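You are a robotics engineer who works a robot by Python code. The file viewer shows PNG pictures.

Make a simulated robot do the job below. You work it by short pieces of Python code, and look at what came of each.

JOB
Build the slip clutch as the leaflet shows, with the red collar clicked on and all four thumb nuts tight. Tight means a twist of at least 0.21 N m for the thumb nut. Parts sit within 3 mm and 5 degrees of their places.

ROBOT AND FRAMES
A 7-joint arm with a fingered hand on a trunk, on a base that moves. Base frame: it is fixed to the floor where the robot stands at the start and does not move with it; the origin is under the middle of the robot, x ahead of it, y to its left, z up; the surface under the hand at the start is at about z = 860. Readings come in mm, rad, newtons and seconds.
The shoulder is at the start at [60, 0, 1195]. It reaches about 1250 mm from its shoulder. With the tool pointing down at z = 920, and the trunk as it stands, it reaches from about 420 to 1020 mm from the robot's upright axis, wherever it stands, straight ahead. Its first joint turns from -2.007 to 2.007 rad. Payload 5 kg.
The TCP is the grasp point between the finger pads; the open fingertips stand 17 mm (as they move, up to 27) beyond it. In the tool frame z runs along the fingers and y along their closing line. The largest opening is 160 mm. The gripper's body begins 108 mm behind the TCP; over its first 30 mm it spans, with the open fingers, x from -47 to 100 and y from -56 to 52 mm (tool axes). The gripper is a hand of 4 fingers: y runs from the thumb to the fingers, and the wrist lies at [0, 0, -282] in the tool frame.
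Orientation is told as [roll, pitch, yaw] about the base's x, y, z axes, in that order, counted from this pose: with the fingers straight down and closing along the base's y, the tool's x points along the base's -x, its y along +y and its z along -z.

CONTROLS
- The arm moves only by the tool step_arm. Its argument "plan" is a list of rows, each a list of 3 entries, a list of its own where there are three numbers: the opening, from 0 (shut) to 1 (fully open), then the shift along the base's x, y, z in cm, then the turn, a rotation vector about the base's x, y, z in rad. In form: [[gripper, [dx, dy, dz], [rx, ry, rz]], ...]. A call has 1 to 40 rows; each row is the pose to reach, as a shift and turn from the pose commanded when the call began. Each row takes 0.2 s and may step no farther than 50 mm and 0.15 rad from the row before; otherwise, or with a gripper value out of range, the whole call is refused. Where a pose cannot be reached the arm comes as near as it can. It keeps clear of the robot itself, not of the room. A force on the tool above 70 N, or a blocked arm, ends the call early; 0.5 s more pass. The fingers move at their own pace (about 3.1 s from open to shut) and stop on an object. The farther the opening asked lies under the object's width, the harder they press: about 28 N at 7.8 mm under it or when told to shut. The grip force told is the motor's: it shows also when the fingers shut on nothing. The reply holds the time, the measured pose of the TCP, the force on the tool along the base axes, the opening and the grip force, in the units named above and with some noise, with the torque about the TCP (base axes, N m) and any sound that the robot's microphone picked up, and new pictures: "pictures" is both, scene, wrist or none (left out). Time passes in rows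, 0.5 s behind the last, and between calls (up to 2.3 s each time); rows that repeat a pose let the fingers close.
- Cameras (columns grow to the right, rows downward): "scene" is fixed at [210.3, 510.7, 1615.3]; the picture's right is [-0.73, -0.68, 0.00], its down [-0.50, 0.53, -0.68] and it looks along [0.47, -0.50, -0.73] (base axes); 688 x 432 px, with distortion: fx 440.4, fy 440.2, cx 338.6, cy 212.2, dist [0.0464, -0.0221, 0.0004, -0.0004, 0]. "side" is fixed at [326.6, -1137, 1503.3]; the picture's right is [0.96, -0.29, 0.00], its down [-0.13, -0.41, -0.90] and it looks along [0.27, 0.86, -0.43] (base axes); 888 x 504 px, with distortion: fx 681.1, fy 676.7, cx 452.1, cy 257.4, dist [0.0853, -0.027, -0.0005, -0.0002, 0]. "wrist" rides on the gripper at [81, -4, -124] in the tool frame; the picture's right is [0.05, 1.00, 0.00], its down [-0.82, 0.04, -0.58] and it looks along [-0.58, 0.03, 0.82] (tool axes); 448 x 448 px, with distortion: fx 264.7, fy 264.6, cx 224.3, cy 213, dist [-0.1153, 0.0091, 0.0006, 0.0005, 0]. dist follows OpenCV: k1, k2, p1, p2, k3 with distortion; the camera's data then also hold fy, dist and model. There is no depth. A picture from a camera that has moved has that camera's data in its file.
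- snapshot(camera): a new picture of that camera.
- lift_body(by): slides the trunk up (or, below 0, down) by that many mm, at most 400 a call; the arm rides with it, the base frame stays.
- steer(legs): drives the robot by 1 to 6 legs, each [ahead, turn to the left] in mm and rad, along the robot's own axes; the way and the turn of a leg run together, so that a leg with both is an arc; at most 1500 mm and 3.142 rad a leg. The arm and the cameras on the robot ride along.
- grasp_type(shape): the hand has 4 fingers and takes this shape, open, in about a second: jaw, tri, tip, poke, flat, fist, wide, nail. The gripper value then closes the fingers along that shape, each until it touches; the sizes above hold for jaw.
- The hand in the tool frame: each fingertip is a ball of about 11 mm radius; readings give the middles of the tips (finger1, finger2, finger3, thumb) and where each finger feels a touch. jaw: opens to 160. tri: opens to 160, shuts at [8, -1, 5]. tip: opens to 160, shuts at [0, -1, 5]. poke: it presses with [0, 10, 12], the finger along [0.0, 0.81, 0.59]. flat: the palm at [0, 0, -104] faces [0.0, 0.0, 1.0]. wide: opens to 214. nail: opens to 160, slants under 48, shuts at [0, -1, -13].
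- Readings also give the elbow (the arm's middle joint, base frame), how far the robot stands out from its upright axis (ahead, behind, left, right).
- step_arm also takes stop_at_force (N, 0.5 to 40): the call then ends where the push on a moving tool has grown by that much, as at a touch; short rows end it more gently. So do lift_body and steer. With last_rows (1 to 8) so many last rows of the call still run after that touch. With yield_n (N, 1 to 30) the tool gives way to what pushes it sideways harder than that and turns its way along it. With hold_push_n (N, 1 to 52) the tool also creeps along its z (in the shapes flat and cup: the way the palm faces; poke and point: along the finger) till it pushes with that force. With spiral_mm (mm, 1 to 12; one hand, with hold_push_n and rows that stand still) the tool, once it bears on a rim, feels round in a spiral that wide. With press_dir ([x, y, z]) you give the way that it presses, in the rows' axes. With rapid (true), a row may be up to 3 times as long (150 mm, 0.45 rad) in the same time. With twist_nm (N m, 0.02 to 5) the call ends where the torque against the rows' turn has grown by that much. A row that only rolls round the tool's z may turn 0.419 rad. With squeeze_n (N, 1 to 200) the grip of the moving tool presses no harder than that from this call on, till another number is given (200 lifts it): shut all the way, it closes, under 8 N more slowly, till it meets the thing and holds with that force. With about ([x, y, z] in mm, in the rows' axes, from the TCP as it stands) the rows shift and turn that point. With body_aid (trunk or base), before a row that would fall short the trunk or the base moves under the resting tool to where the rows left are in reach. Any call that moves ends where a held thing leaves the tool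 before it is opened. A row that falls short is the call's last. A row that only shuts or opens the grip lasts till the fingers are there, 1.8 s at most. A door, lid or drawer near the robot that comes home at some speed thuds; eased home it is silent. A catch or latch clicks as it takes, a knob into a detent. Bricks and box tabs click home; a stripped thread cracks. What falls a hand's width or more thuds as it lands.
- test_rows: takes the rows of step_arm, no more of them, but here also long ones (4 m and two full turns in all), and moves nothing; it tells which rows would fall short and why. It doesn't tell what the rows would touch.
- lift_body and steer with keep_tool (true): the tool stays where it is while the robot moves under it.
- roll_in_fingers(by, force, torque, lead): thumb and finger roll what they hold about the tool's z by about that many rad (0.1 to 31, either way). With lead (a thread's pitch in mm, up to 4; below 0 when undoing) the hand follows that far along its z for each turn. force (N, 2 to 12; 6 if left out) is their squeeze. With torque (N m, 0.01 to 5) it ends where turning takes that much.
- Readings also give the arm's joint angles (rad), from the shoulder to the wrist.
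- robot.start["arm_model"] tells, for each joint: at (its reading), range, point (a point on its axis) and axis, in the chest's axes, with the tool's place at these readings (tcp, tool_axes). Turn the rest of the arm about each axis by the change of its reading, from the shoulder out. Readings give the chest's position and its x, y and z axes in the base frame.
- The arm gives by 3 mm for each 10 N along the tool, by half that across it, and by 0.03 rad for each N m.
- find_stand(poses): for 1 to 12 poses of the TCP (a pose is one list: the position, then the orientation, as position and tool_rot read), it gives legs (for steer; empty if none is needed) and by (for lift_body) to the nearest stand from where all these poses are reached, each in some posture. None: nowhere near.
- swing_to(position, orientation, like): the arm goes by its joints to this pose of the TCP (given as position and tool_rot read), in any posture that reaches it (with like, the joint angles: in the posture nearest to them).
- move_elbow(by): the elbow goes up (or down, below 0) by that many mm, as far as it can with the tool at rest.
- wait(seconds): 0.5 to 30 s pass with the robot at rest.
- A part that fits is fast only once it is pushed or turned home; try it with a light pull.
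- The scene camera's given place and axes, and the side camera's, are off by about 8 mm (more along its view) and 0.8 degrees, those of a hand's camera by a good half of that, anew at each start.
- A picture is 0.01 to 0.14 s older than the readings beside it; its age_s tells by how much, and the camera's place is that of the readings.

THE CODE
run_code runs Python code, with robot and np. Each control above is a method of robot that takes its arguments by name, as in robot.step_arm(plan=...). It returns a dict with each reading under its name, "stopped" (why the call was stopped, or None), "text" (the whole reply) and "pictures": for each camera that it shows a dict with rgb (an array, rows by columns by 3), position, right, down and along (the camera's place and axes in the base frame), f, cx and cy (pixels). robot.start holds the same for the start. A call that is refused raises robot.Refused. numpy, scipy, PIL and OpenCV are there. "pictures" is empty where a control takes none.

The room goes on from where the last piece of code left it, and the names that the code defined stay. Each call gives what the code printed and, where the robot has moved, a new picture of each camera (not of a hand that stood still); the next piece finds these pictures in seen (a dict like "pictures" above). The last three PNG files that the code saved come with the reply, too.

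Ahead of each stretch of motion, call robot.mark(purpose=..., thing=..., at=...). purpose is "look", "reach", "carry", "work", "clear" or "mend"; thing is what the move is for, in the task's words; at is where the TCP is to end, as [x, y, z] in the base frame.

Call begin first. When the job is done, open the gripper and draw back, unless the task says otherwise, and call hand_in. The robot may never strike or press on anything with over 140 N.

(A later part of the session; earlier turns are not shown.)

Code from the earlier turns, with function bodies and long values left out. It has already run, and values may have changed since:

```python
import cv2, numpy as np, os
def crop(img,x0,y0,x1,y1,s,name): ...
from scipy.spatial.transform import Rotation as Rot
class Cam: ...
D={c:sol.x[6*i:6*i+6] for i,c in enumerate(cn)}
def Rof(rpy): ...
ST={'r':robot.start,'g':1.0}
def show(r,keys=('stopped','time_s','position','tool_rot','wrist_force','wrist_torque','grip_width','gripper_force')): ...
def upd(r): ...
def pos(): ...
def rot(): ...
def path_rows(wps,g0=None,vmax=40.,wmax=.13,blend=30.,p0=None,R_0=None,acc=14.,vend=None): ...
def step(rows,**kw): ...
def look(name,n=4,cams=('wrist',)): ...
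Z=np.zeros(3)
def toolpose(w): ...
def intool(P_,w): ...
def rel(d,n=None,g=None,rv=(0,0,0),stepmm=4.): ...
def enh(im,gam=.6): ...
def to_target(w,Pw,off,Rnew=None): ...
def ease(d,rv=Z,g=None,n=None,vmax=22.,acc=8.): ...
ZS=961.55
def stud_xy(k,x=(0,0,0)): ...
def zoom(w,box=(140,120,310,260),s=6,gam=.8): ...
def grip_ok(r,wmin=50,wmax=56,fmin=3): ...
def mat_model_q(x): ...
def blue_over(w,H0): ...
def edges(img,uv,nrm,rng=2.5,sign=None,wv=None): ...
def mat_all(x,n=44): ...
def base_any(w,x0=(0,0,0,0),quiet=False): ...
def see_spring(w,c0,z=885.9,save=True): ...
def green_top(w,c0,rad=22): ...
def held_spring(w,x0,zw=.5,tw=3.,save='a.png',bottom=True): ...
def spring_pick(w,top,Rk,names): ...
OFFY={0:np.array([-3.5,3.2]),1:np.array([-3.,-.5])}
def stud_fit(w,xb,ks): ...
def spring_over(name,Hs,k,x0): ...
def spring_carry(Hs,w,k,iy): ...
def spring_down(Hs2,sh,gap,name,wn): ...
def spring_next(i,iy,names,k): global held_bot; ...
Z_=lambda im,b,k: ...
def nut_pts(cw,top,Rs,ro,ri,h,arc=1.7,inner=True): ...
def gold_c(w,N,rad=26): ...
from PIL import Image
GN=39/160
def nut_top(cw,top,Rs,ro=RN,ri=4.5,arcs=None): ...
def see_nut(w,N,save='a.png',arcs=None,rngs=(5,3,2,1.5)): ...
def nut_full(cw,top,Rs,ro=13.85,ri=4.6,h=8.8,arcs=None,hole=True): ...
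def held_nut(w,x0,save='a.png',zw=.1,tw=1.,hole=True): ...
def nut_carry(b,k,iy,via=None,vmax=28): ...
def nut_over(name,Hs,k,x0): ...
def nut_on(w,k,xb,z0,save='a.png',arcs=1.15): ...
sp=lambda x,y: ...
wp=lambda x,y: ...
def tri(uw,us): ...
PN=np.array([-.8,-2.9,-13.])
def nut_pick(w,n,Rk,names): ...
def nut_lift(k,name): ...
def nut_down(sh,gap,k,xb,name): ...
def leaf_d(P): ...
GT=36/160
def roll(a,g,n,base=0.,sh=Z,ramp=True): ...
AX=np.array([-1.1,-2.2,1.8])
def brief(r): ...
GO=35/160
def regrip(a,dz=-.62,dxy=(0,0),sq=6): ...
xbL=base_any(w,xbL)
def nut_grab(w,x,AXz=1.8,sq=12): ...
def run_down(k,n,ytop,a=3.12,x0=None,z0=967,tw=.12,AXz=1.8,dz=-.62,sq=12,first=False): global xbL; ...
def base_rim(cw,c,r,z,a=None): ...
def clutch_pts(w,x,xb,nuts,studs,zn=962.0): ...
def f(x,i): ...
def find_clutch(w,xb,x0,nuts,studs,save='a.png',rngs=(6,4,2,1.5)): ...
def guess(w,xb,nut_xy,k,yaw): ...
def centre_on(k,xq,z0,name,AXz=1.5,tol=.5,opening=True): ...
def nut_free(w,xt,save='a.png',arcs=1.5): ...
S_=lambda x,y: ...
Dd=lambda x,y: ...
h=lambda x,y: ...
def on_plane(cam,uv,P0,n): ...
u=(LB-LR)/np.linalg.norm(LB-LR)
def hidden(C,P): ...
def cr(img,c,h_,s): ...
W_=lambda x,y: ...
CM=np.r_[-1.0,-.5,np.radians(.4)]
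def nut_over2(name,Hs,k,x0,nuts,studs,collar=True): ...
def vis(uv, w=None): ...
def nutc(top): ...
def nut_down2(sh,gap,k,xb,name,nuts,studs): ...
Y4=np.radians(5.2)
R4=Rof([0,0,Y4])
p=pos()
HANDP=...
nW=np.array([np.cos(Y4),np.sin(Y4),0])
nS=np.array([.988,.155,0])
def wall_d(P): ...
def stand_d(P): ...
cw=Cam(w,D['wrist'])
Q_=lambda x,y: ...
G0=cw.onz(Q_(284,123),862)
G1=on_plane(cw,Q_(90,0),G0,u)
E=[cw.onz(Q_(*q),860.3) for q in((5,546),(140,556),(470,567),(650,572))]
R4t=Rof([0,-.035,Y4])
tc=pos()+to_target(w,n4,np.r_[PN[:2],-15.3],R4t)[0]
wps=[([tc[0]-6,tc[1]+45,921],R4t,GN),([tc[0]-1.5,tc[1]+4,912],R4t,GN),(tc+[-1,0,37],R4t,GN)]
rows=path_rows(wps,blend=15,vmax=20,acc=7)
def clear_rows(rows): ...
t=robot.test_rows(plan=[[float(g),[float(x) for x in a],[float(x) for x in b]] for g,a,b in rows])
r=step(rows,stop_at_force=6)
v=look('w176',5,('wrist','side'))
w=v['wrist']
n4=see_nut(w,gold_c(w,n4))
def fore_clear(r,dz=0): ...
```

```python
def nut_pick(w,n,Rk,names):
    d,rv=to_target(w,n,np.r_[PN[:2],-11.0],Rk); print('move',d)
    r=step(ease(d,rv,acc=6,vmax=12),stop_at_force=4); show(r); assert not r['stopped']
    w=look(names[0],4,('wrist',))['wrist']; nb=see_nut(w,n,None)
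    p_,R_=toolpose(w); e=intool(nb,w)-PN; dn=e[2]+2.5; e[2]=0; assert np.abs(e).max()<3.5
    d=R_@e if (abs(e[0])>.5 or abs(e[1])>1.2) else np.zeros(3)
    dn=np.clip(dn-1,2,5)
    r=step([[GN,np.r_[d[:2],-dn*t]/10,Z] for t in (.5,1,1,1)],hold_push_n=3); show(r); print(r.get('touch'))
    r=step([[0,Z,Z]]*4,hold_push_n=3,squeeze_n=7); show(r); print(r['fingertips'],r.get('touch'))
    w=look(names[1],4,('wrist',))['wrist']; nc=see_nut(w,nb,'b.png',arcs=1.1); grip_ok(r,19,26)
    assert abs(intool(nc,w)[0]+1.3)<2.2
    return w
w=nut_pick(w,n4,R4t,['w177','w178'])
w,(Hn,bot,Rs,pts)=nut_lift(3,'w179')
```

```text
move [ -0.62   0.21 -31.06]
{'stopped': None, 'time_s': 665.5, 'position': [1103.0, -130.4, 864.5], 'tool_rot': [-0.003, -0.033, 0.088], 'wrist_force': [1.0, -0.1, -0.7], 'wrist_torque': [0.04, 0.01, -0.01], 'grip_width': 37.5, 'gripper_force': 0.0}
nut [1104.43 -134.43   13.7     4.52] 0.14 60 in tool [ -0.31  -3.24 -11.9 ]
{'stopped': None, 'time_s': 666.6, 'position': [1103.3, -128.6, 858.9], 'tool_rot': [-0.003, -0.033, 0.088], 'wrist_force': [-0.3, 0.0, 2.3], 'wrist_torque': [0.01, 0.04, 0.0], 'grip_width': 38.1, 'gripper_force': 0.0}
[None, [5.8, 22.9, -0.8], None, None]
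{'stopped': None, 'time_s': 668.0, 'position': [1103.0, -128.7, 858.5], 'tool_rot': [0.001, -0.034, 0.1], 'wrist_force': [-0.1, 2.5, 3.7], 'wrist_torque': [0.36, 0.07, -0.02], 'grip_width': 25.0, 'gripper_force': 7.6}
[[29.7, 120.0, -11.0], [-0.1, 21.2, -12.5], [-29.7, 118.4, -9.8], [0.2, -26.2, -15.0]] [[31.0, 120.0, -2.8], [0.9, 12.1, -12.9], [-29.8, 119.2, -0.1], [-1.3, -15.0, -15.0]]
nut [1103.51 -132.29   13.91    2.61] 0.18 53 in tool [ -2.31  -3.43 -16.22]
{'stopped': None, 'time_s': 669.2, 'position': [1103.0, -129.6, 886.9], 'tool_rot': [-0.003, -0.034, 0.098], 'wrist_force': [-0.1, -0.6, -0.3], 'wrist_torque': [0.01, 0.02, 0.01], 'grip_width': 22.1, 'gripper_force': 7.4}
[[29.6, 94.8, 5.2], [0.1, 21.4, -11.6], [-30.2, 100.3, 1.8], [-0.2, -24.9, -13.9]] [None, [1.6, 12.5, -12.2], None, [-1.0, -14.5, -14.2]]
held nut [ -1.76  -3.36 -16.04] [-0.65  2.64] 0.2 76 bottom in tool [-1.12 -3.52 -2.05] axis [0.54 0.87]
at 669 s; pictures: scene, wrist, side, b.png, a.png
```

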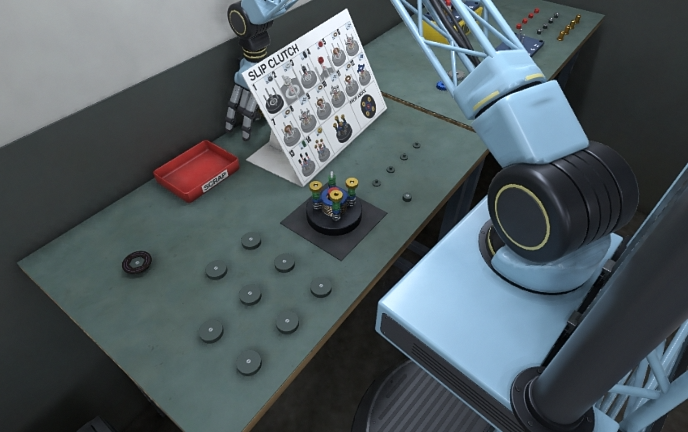

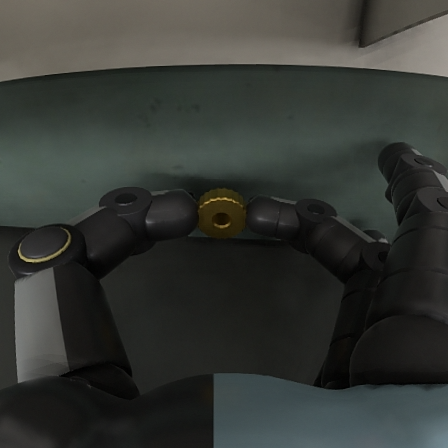

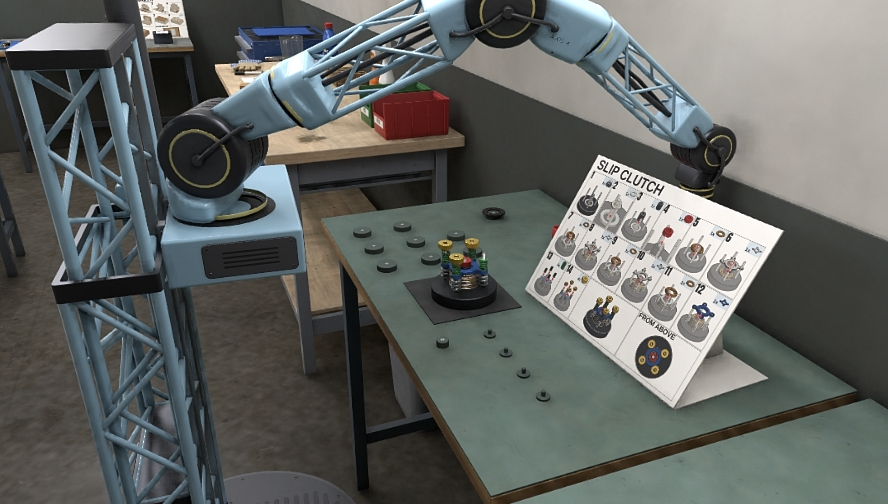

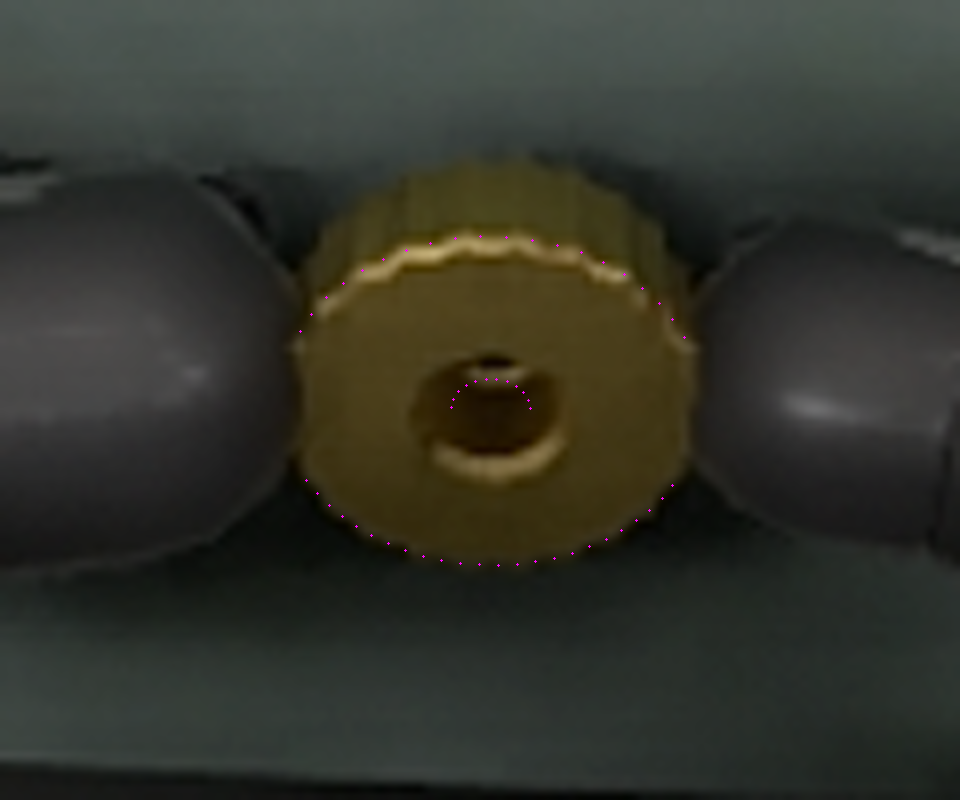

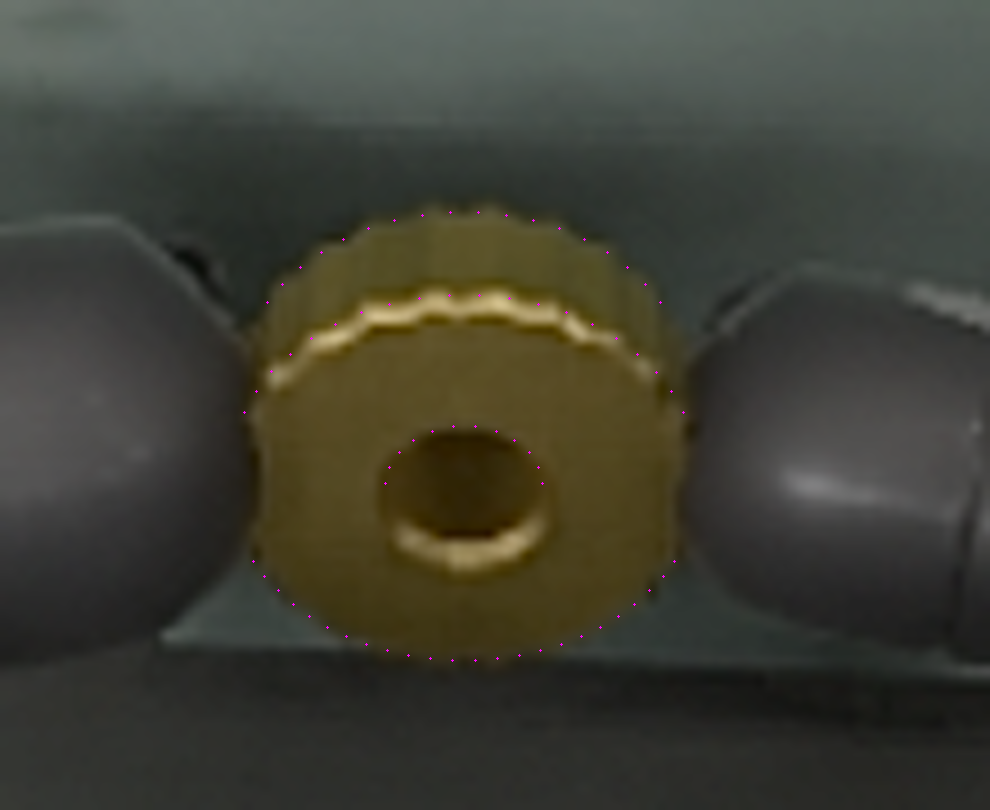

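```python
Rk=Rof([0,-.04,np.radians(-38)]); b=intool(bot,w); tg=np.r_[stud_xy(3,np.r_[-2.8,.2,0]+CM),ZS+5]-Rk@b; p=pos(); print(tg)
robot.mark(purpose='carry',thing='thumb nut',at=[tg[0],tg[1],954])
wps=[([p[0]-3,p[1]+6,934],None,0),([1081,5,936],None,0),([1052,160,942],None,0),([840,170,992],Rof([0,-.04,np.radians(-12)]),0),([tg[0]+4,tg[1]+8,996],Rk,0),(tg,Rk,0)]
rows=path_rows(wps,blend=30,vmax=28,acc=7); print(len(rows),clear_rows(rows))
t=robot.test_rows(plan=[[float(g),[float(x) for x in a],[float(x) for x in b]] for g,a,b in rows]); print(t['text'])
assert len(rows)<=40 and clear_rows(rows).min()>6 and 'every row' in t['text']
r=step(rows); brief(r)
r=upd(robot.wait(seconds=.5)); show(r); print(r['fingertips'],r.get('touch'))
Hn,sh,shm,gap,xb,xc=nut_over2('w180',Hn,3,np.r_[OFFY[1],0,0],{0:962.3,1:968.1,2:962.3},[])
```

```text
[730.04 -24.88 964.46]
31 [36.7 24.   7. ]
every row is in reach
fingertips at the last pose, as now bent (base frame): [[765.0, 68.0, 962.0], [742.0, -8.0, 979.0], [816.0, 36.0, 967.0], [714.0, -45.0, 981.0]]
None 676.1 [729.2, -25.5, 966.2] yaw -38.3 F [-0.3, 0.0, 0.0] Tz -0.01 w 22.6 7.5 None
{'stopped': None, 'time_s': 676.7, 'position': [728.8, -25.1, 967.9], 'tool_rot': [0.004, -0.042, -0.669], 'wrist_force': [0.5, 0.8, -0.6], 'wrist_torque': [-0.01, -0.01, 0.01], 'grip_width': 22.6, 'gripper_force': 6.6}
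[[29.5, 94.5, 6.0], [0.1, 21.4, -11.6], [-29.8, 93.9, 3.9], [-0.2, -24.9, -13.9]] [None, [1.0, 12.1, -12.1], None, [-0.3, -15.5, -13.7]]
mat [-0.55  0.18 -0.84] -0.04 0.06 83 [16 22 27 21]
held nut [ -2.09  -3.42 -16.05] [-1.18  3.16] 0.13 70 bottom in tool [-1.31 -3.7  -2.08] axis [1.07 0.23]
clutch against mat [-0.73 -0.75] 0.59 0.34 149
shift [1.46 0.11] by mat [1.1  0.26] gap 6.5
at 677 s; pictures: scene, wrist, side, a.png, b.png
```

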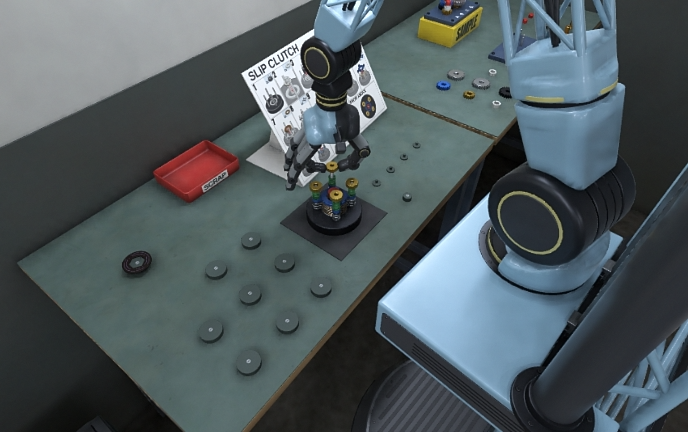

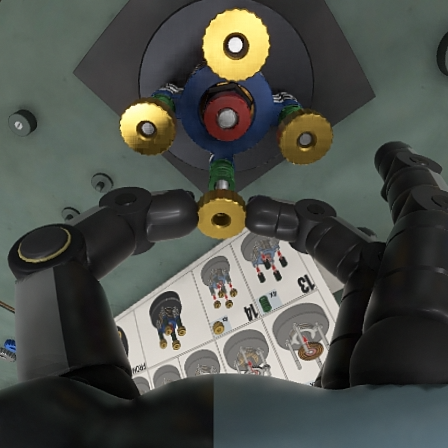

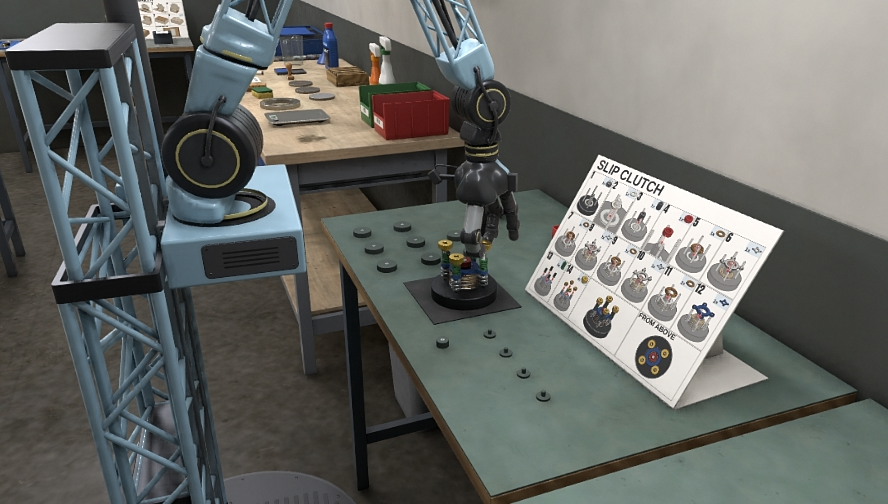

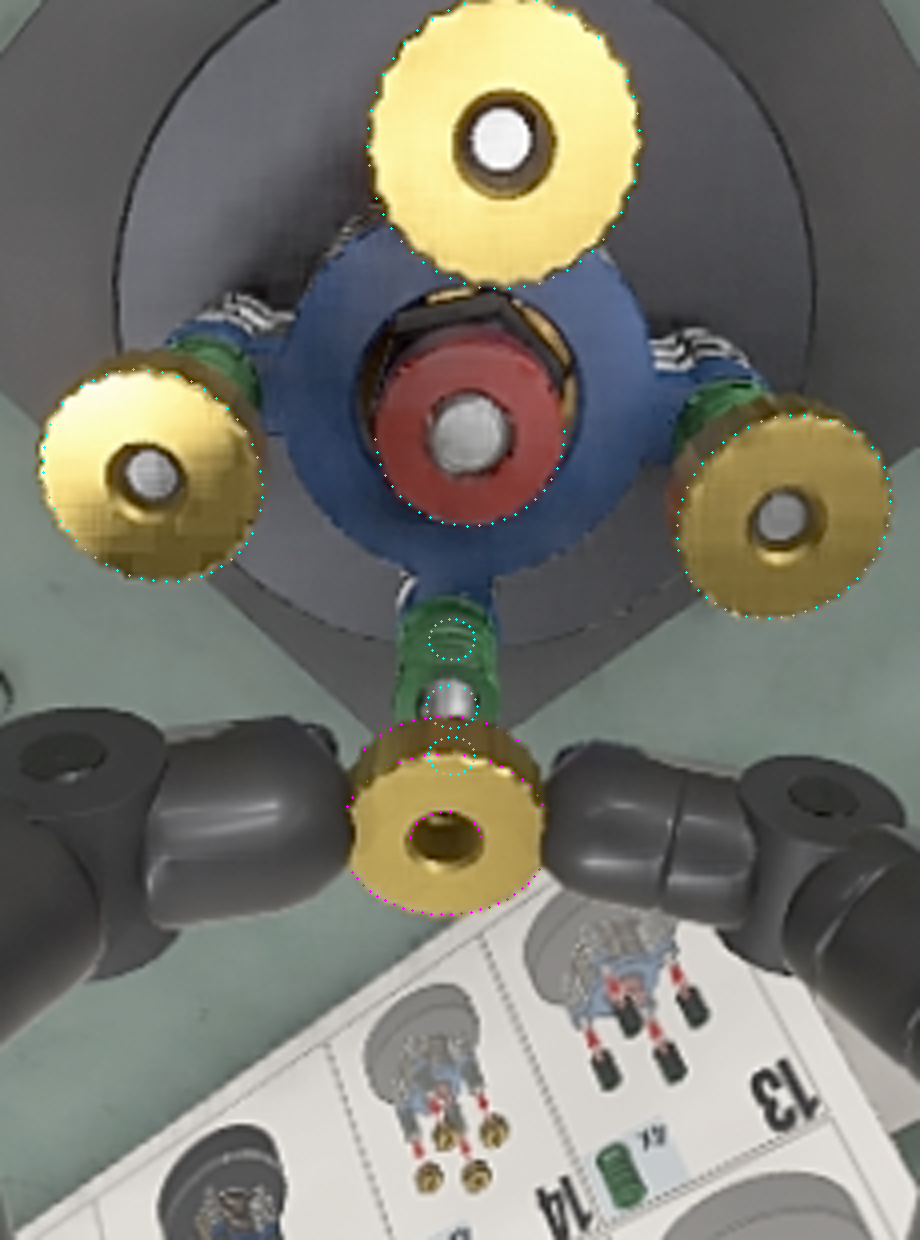

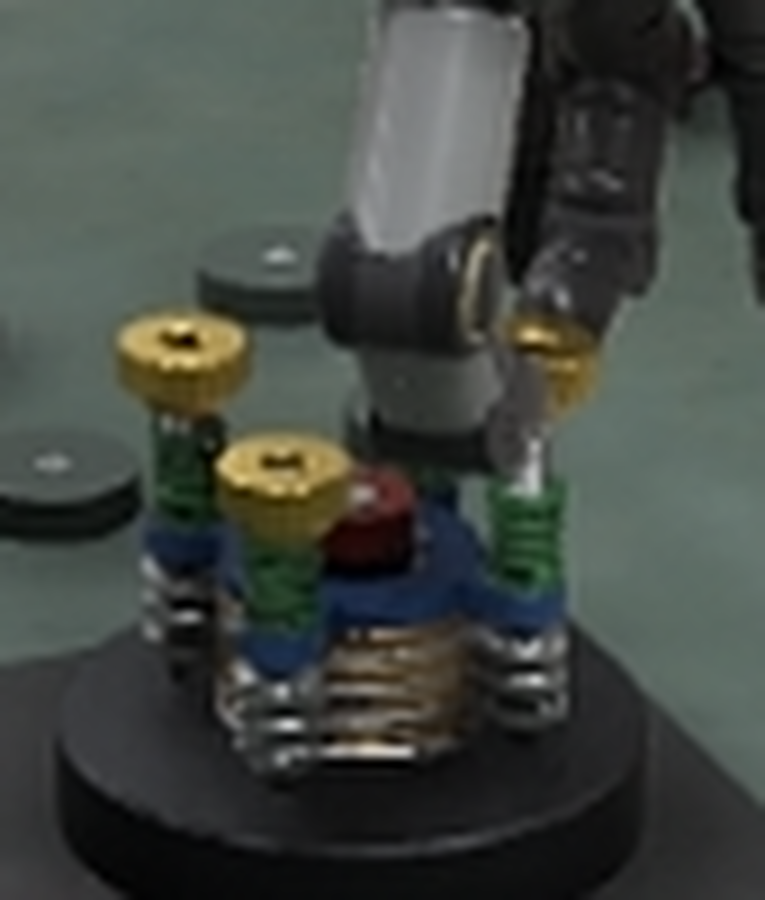

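```python
xb=nut_down2((sh+shm)/2,gap,3,xb,'w181',{},[])
```

```text
{'stopped': None, 'time_s': 678.6, 'position': [731.6, -23.9, 953.2], 'tool_rot': [0.004, -0.042, -0.669], 'wrist_force': [-2.6, 0.1, 0.0], 'wrist_torque': [0.0, 0.0, -0.04], 'grip_width': 22.9, 'gripper_force': 6.7}
[[29.5, 94.5, 6.0], [0.4, 20.1, -12.1], [-29.8, 93.9, 3.9], [-0.2, -24.9, -13.9]] [None, [1.4, 11.7, -11.5], None, [-0.7, -15.7, -14.0]] None
mat [-1.2  -0.26  0.02] 0.0 0.05 69 [16 11 22 20]
held nut [ -1.64  -3.7  -16.49] [0.11 2.28] 0.16 69 bottom in tool [-1.08 -3.67 -2.5 ] axis [-0.42 -0.15]
nut top 968.7 off [-0.22  0.03]
at 679 s; pictures: scene, wrist, side, a.png, b.png
```

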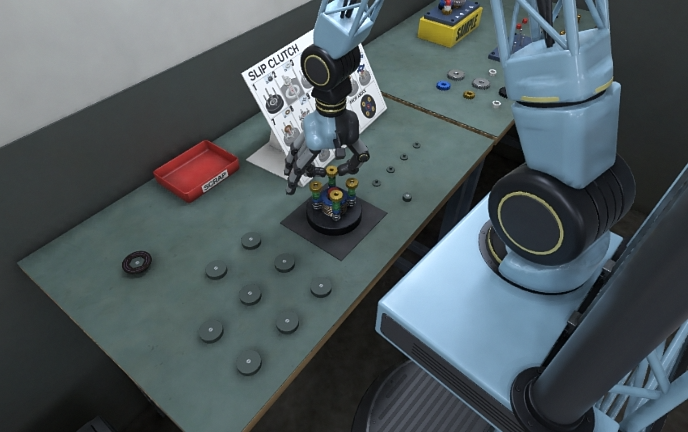

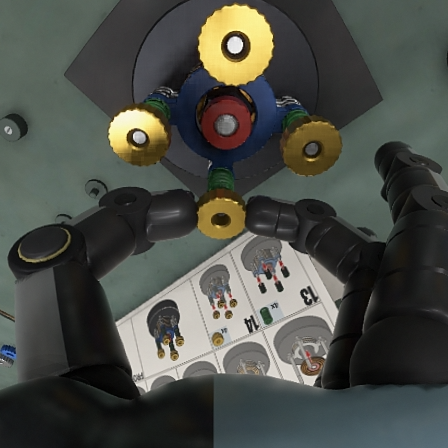

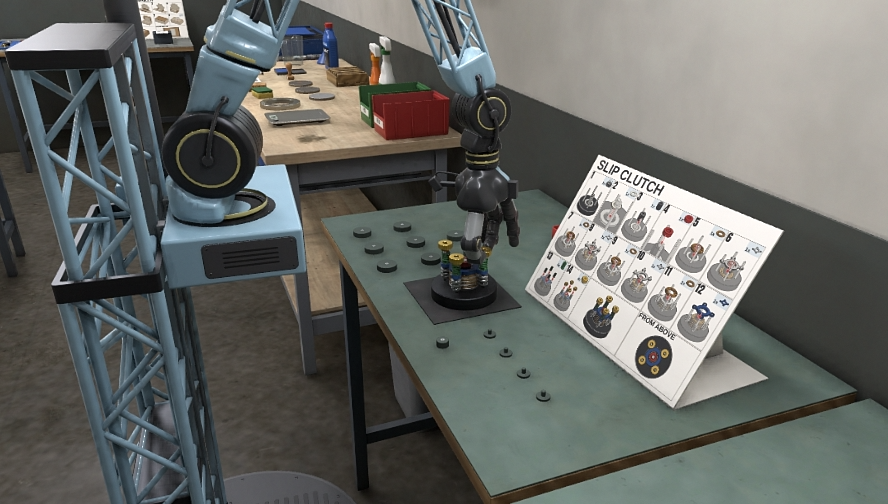

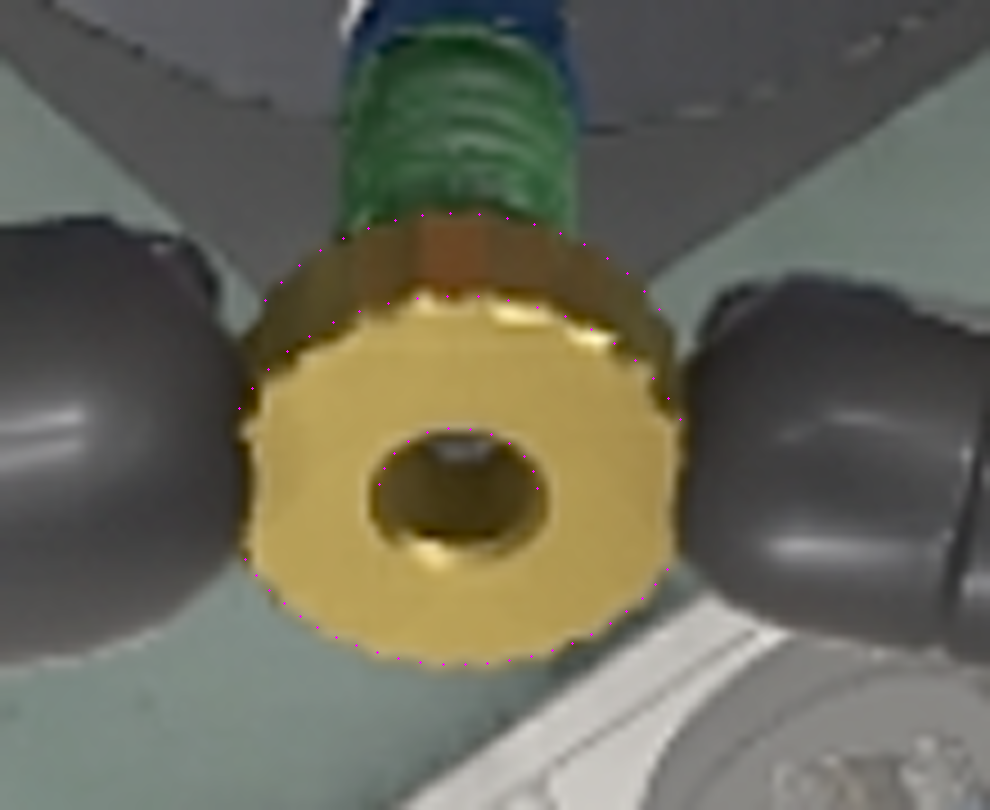

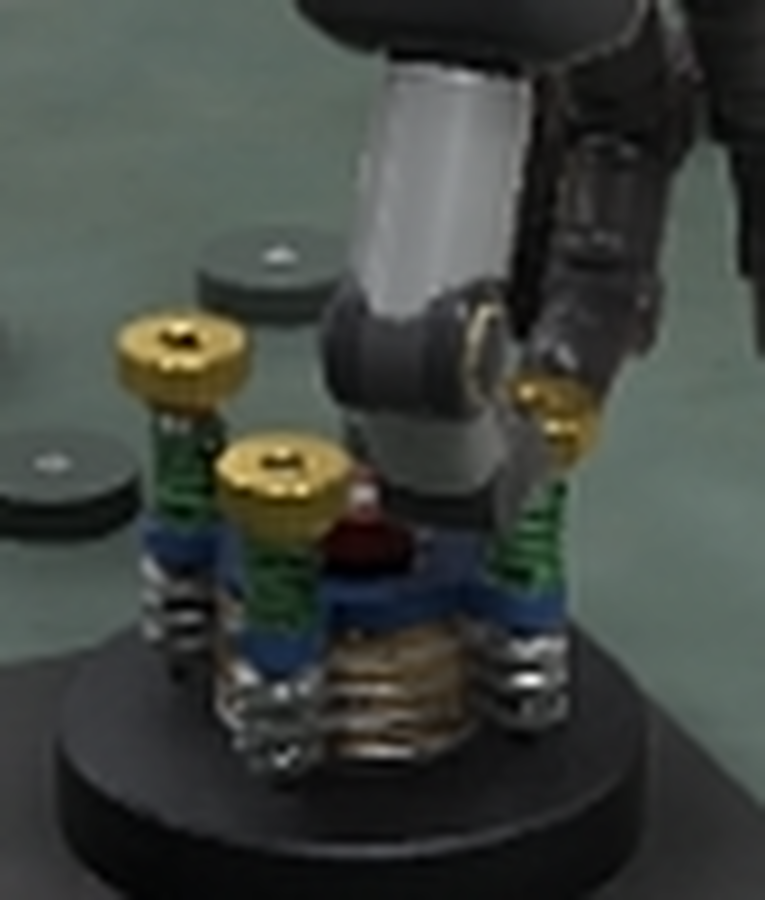

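```python
p=pos()
robot.mark(purpose='reach',thing='thumb nut',at=[p[0],p[1],971])
Rk=Rof([0,0,np.radians(-36)]); rv=Rot.from_matrix(Rk@rot().T).as_rotvec(); sh_=np.r_[(rot()@np.array([0,-1.6,0]))[:2],24]
r=step([[34/160,Z,Z]]+ease(sh_,rv,g=GN,vmax=10,acc=5)); brief(r)
r=upd(robot.grasp_type(shape='tip')); ST['g']=1.0
r=step([[GT,Z,Z]]*4); brief(r); print(r['fingertips'],r['joint angles'],r.get("joints allow a turn about the tool's z of"))
v=look('w182',5,('wrist','side')); w=v['wrist']; xb=base_any(w,xb); xc=find_clutch(w,xb,xb[:3]+CM,{0:962.3,1:968.1,2:962.3,3:968.3},[],'e.png',rngs=(3,2,1.5)); x=nut_on(w,3,np.r_[xc,xb[3]],968.3,arcs=1.6)
```

```text
None 681.1 [729.4, -26.2, 975.2] yaw -35.8 F [0.3, -0.5, -0.4] Tz 0.0 w 39.3 0.0 None
None 685.7 [729.3, -26.2, 975.1] yaw -35.8 F [0.2, -0.4, 0.0] Tz 0.01 w 37.5 0.1 None
[[29.3, 116.6, -6.6], [-0.3, 29.6, 6.3], [-30.0, 120.7, -12.1], [0.4, -31.3, 4.3]] [0.209, 0.344, 0.175, 2.34, -0.138, 0.466, -0.871] [5.061, -3.142]
mat [-2.21  0.38 -0.5 ] -0.06 0.07 81 [17 14 26 23]
clutch [-3.11  0.  ] 0.27 against mat [-0.9  -0.37] 0.33 0.29 188
nut top 968.18 off [-0.02 -0.09] 0.17 58 in tool [-0.94 -2.74  7.37]
at 686 s; pictures: scene, wrist, side, e.png, a.png
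```

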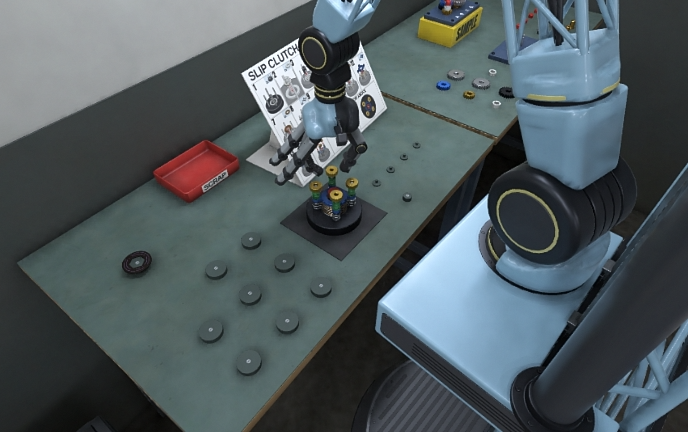

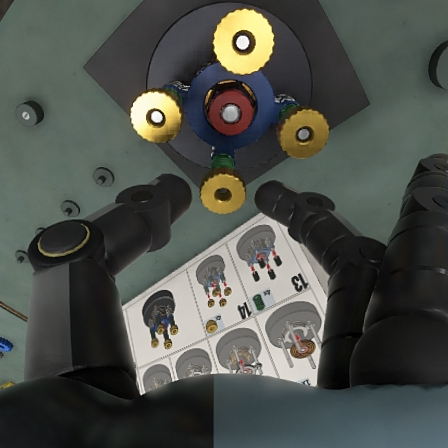

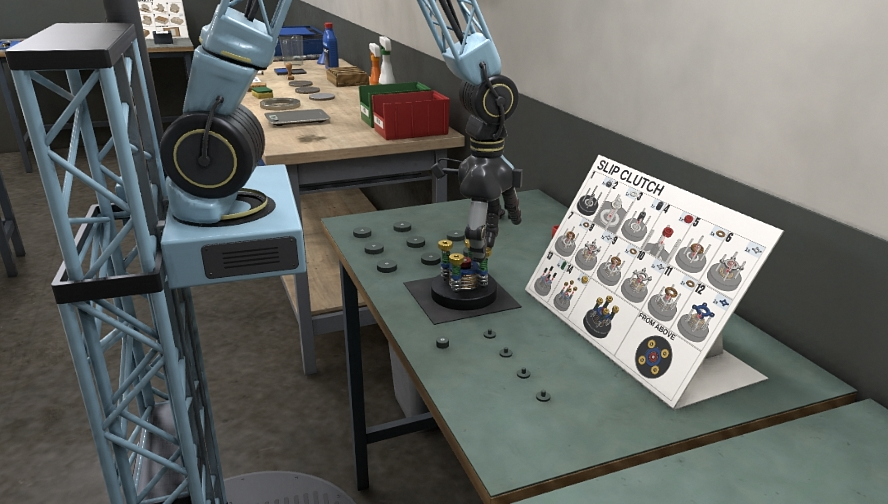

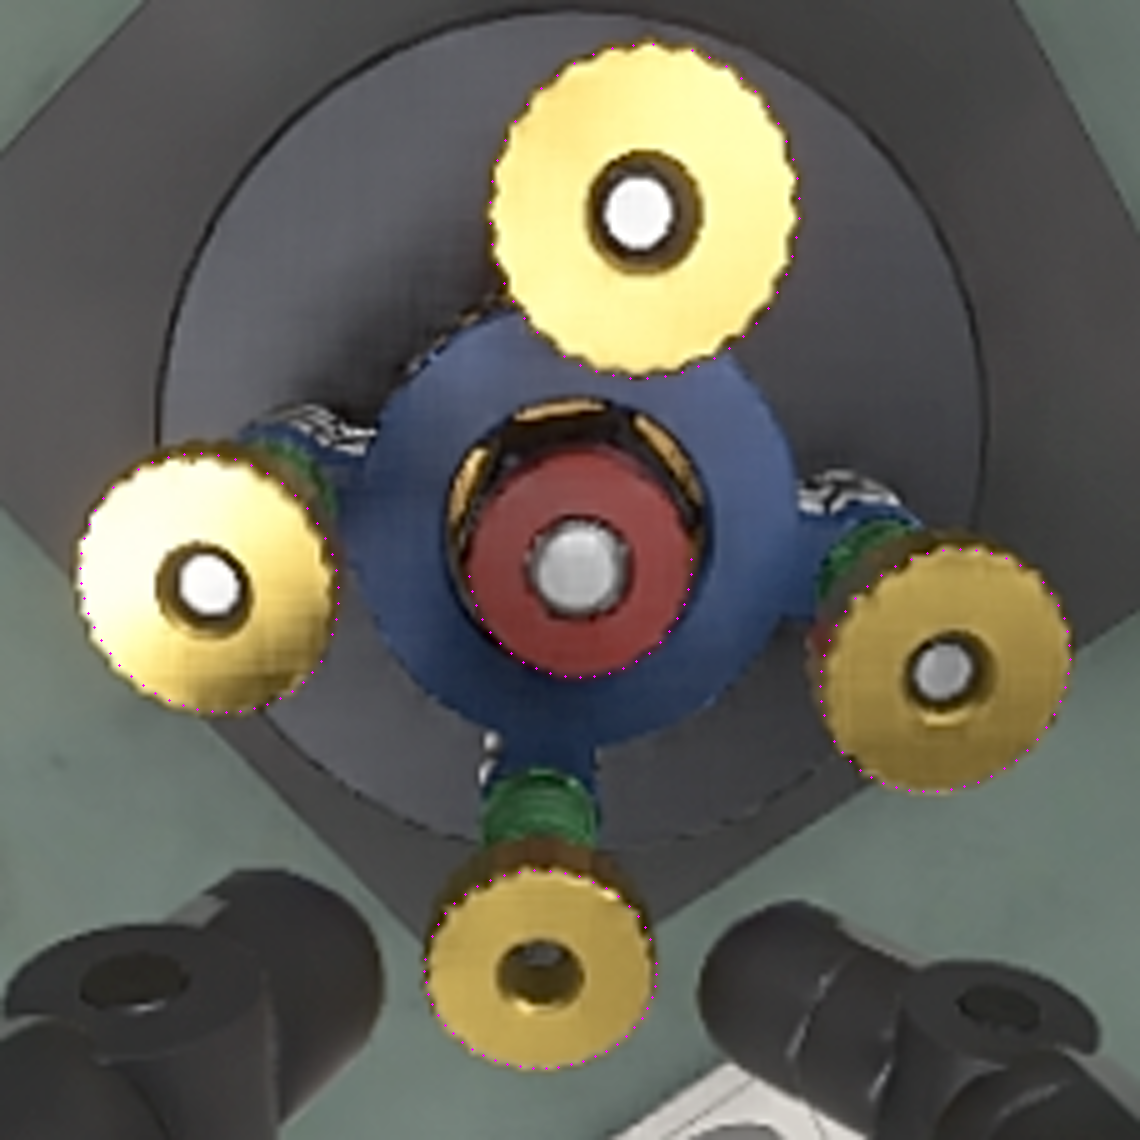

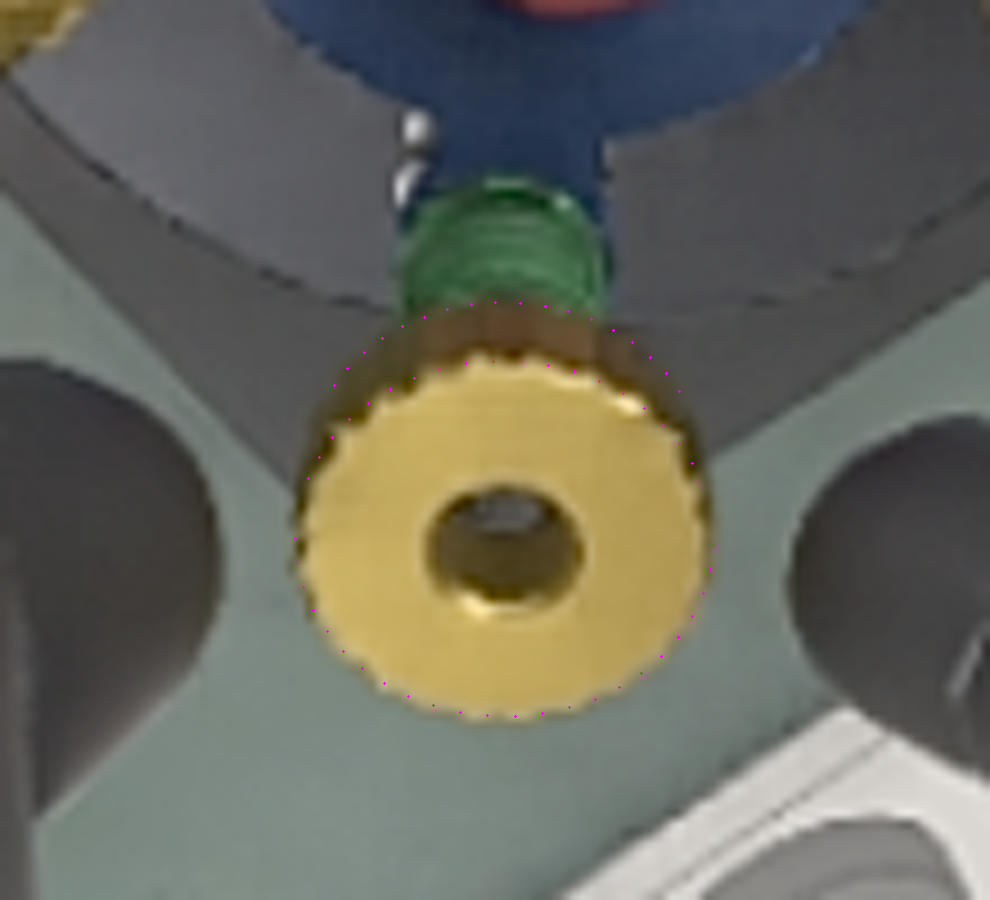

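```python
ZN={0:962.3,1:968.1,2:962.3,3:968.2}
def see_k(k,xb0,name='run'):
    w=look(name,3,('wrist',))['wrist']; xb=base_any(w,xb0,quiet=True)
    x=nut_on(w,k,np.r_[xb[:3]+CM,xb[3]],ZN[k],None,arcs=1.5); return w,xb,x
def take(w,x,AXz,sq):
    p_,R_=toolpose(w); e=intool(x,w)-np.r_[AX[:2],AXz]; assert np.abs(e[:2]).max()<4 and -2<e[2]<16,e
    d=R_@e; n=1 if e[2]<7 else 2
    r=step(rel(d,n,g=GO)+[[0,d/10,Z]],squeeze_n=sq); grip_ok(r,19,29)
    t=r['touch']; off=(t[1][0]+t[3][0])/2; F=np.hypot(*r['wrist_force'][:2])
    print('  take',e.round(1),'touch x',round(off,1),'F',round(F,1)); return r,off,F
def wind_back(ytop,lift):
    back=(ytop-ST['r']['tool_rot'][2])%(2*np.pi); assert back<3.5
    sh=np.array([0,0,lift/10]); rows=[[GO,Z,Z],[GO,sh,Z]]+roll(back,GO,max(2,int(np.ceil(back/.39))+1),sh=sh)
    r=step(rows); assert not r['stopped'],r['stopped']; return r
def strokes(k,n,ytop,a,xb0,first=None,AXz=2.5,sq=10,tw=.11):
    global xbL
    xbL=xb0
    for i in range(n):
        if first is not None and i==0: w,x=first
        else:
            wind_back(ytop,max(3,976.5-(ZN[k]-.6+AXz))); ZN[k]-=a*.199
            w,xbL,x=see_k(k,xbL); ZN[k]=.5*ZN[k]+.5*(x[2]-xbL[3])
        r,off,F=take(w,x,AXz,sq); assert abs(off)<1.6 and F<6
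        r=step(roll(-a,0,max(4,int(np.ceil(a/.33))),),twist_nm=tw); brief(r)
        if r['stopped'] or r['wrist_torque'][2]>.085 or np.hypot(*r['wrist_force'][:2])>6: print(r['fingertips'],r.get('touch')); break
    return r
robot.mark(purpose='work',thing='thumb nut',at=[729.5,-26,965])
r=strokes(3,2,np.radians(-38),3.1,xb,first=(w,x)); print(ZN,r['joint angles'])
```

```text
take [ 0.2 -0.5  4.9] touch x 0.2 F 0.5
None 689.9 [728.8, -26.2, 971.1] yaw 146.7 F [-0.8, 1.1, 0.2] Tz 0.0 w 23.4 10.2 None
nut top 967.59 off [0.01 0.04] 0.15 58 in tool [-0.28 -2.12  9.3 ]
  take [0.8 0.1 6.8] touch x -0.2 F 0.8
None 698.0 [729.9, -26.0, 971.7] yaw 144.1 F [1.0, -0.5, -2.2] Tz 0.0 w 22.0 10.5 None
{0: 962.3, 1: 968.1, 2: 962.3, 3: np.float64(967.5888588386399)} [-0.506, 0.421, -0.637, 2.34, 0.52, 0.517, 1.642]
at 698 s; pictures: scene, wrist, side
```

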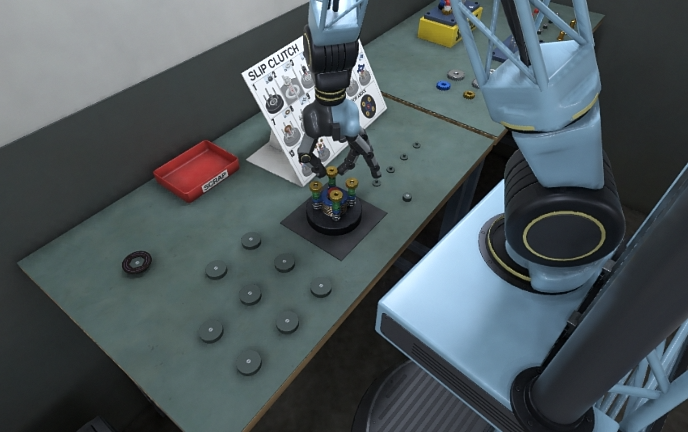

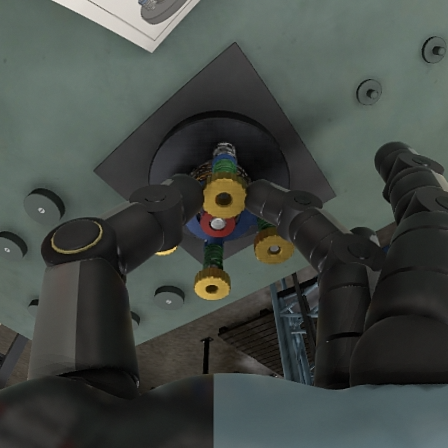

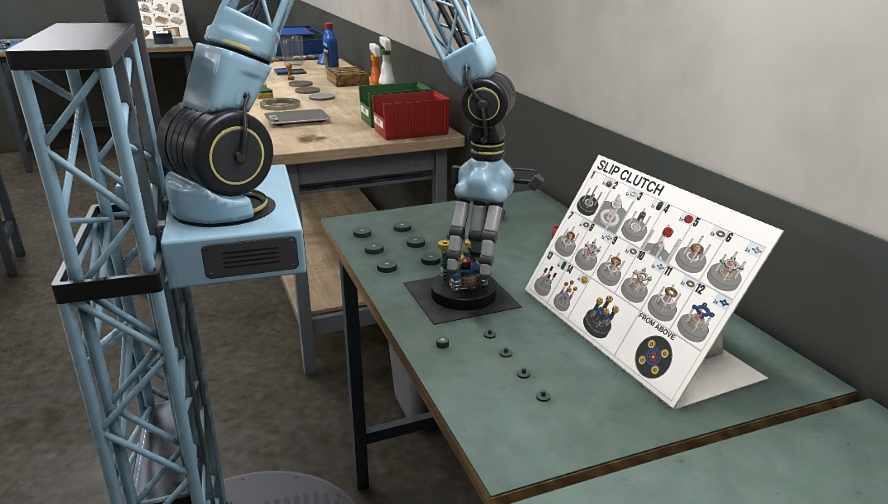

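```python
r=strokes(3,9,np.radians(-38),3.1,xbL); print(ZN,r['joint angles'])
v=look('w183',5,('wrist','side')); w=v['wrist']; nut_free(w,np.r_[AX[:2],2.5],'a.png',1.15)
```

```text
nut top 966.99 off [-0.   -0.21] 0.19 59 in tool [-1.53 -1.96 11.87]
  take [-0.4  0.2  9.4] touch x -0.1 F 0.5
None 706.8 [729.4, -26.5, 969.2] yaw 144.4 F [-2.1, 1.8, -0.7] Tz 0.02 w 22.1 9.5 None
nut top 966.19 off [-0.03 -0.06] 0.18 60 in tool [-1.32 -1.71  9.77]
  take [-0.2  0.5  7.3] touch x -0.2 F 1.6
None 714.7 [730.0, -26.1, 968.6] yaw 144.0 F [-2.0, -1.7, 0.0] Tz -0.03 w 23.5 10.1 None
nut top 965.77 off [-0.02 -0.29] 0.18 60 in tool [-0.87 -2.37 11.33]
  take [ 0.2 -0.2  8.8] touch x -0.2 F 0.3
None 722.8 [729.4, -25.7, 969.7] yaw 144.9 F [-1.4, -1.5, 0.3] Tz 0.01 w 22.2 9.9 None
nut top 965.31 off [ 0.05 -0.1 ] 0.16 62 in tool [-1.05 -2.78 11.54]
  take [ 0.  -0.6  9. ] touch x 0.2 F 1.1
None 730.9 [729.1, -26.1, 968.9] yaw 143.9 F [-0.3, -1.7, -0.2] Tz 0.0 w 24.6 10.5 None
nut top 964.4 off [ 0.01 -0.18] 0.17 61 in tool [-1.14 -1.23 13.73]
  take [-0.   1.  11.2] touch x 0.2 F 1.1
None 739.1 [729.6, -25.6, 967.0] yaw 144.5 F [-2.9, -2.0, -0.1] Tz 0.0 w 24.4 9.8 None
nut top 963.53 off [0.3 0.1] 0.2 61 in tool [-1.76 -2.51 13.25]
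  take [-0.7 -0.3 10.8] touch x 0.9 F 1.2
None 747.3 [728.2, -25.9, 966.9] yaw 144.1 F [-3.8, 0.5, -0.4] Tz 0.07 w 23.6 9.8 None
nut top 963.05 off [ 0.42 -0.35] 0.16 61 in tool [-0.56 -2.94 13.51]
  take [ 0.5 -0.7 11. ] touch x 0.9 F 0.2
None 755.6 [729.0, -26.0, 965.5] yaw 144.8 F [0.3, 1.1, -0.2] Tz 0.16 w 23.3 9.7 None
[[29.6, 95.4, 4.3], [0.2, 20.5, 5.7], [-29.8, 96.8, 3.5], [-0.8, -23.9, 4.0]] [None, [-0.8, 13.1, 5.8], None, [1.1, -15.2, 3.7]]
{0: 962.3, 1: 968.1, 2: 962.3, 3: np.float64(963.0662527708118)} [-0.688, 0.51, -0.857, 2.344, 0.74, 0.579, 1.428]
nut in tool [-1.06 -2.62  2.42] 0.18 55
at 756 s; pictures: scene, wrist, side, a.png
```

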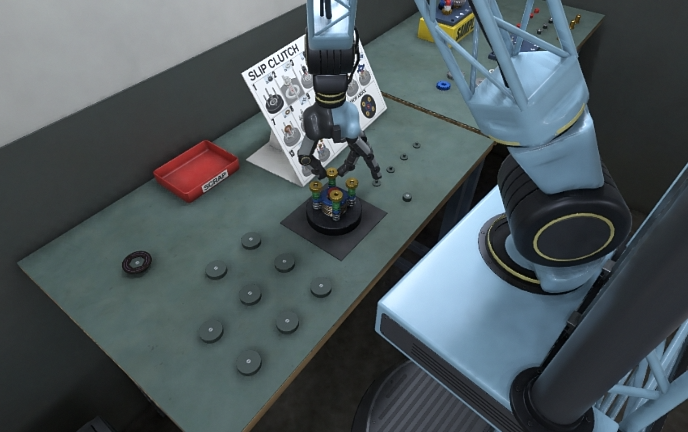

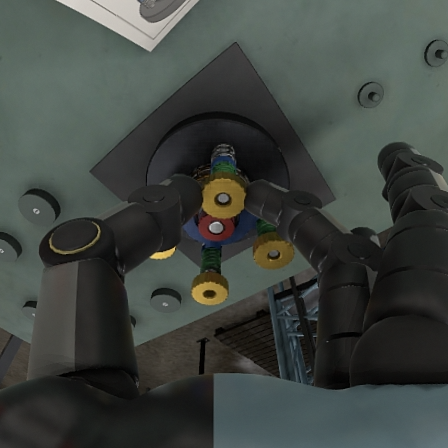

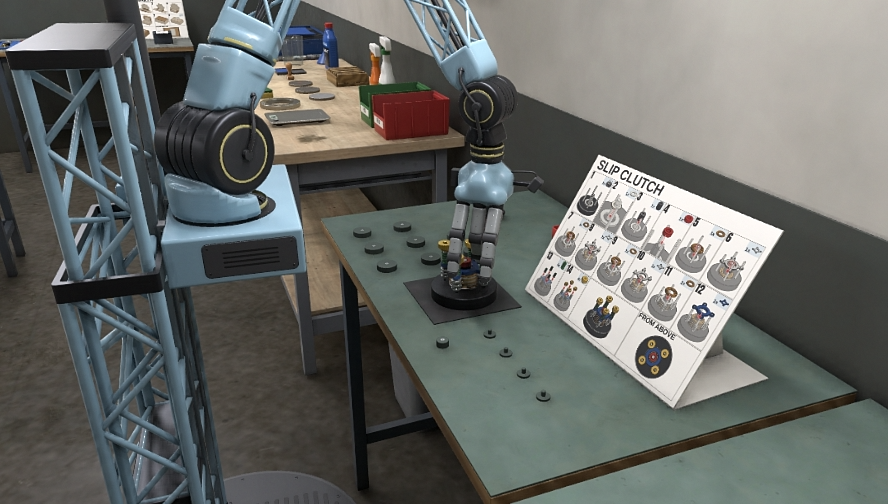

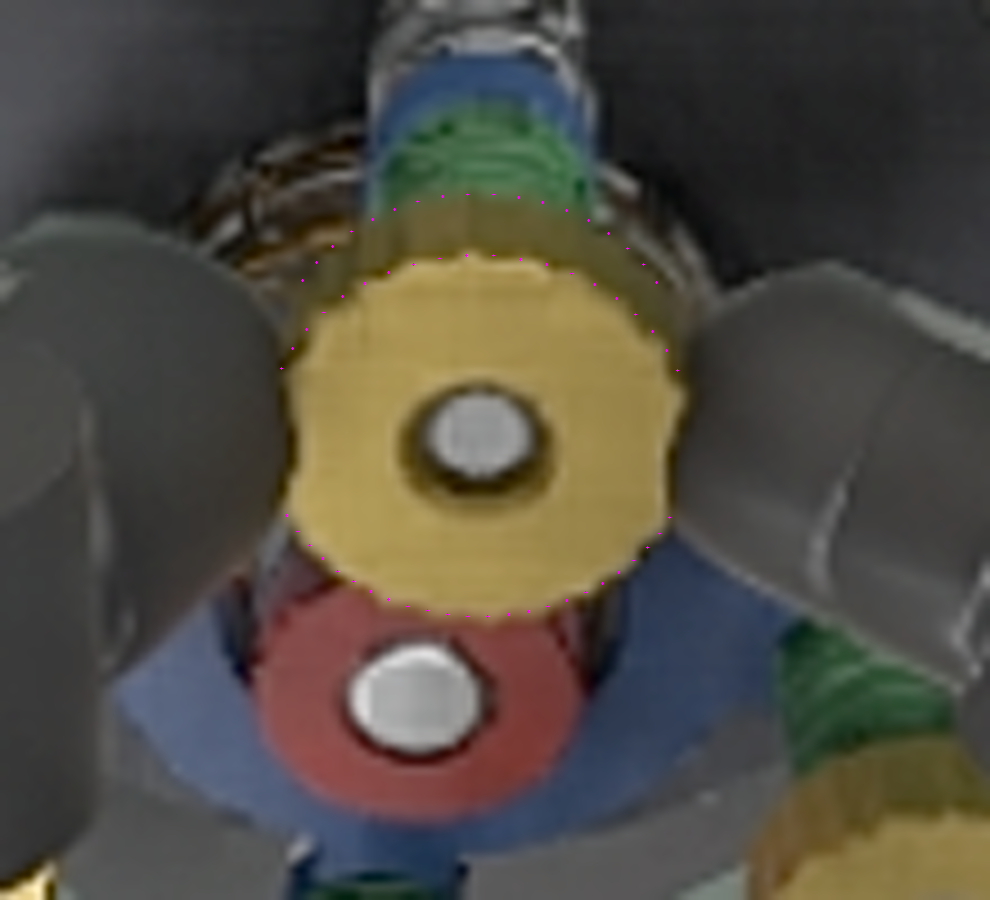

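```python
def tighten(k,ytop,xb0,name):
    ZN[k]=962.4
    wind_back(ytop,12.)
    w,xb_,x=see_k(k,xb0); r,off,F=take(w,x,1.8,25)
    w=look(name,4,('wrist',))['wrist']; xt=intool(nut_free(w,np.r_[AX[:2],1.8],None,1.15),w); brief(r)
    assert abs(xt[0]+1.15)<.9 and F<5,'off centre'
    t0=r['wrist_torque'][2]
    r=step(roll(-.7,0,16,ramp=False),twist_nm=float(np.clip(.28-t0,.25,.3))); brief(r); print(r['wrist_torque'],r['fingertips'],r.get('touch'))
    w=look(name+'b',4,('wrist',))['wrist']; xt=intool(nut_free(w,xt,'a.png',1.15),w)
    return r,xt
r,xt=tighten(3,np.radians(-118),np.r_[OFFY[0],0,0],'w184')
```

```text
nut top 962.12 off [-0.32 -1.1 ] 0.18 59 in tool [-1.57 -4.   14.94]
  take [-0.5 -1.8 13.1] touch x -0.2 F 0.7
nut in tool [-0.91 -1.4   1.83] 0.17 56
None 760.3 [728.5, -26.2, 963.9] yaw -117.9 F [0.7, -0.2, 0.0] Tz -0.02 w 21.8 24.8 None
None 763.9 [728.3, -25.8, 964.0] yaw -157.9 F [2.9, 2.1, -0.5] Tz 0.13 w 21.4 24.7 None
[0.01, -0.07, 0.13] [[30.6, 96.5, 3.6], [-0.3, 21.3, 6.0], [-30.5, 94.3, 4.7], [0.1, -21.6, 4.1]] [None, [0.2, 13.9, 6.3], None, [-0.8, -14.0, 3.9]]
nut in tool [-0.67 -1.5   1.58] 0.15 62
at 764 s; pictures: scene, wrist, side, a.png
```

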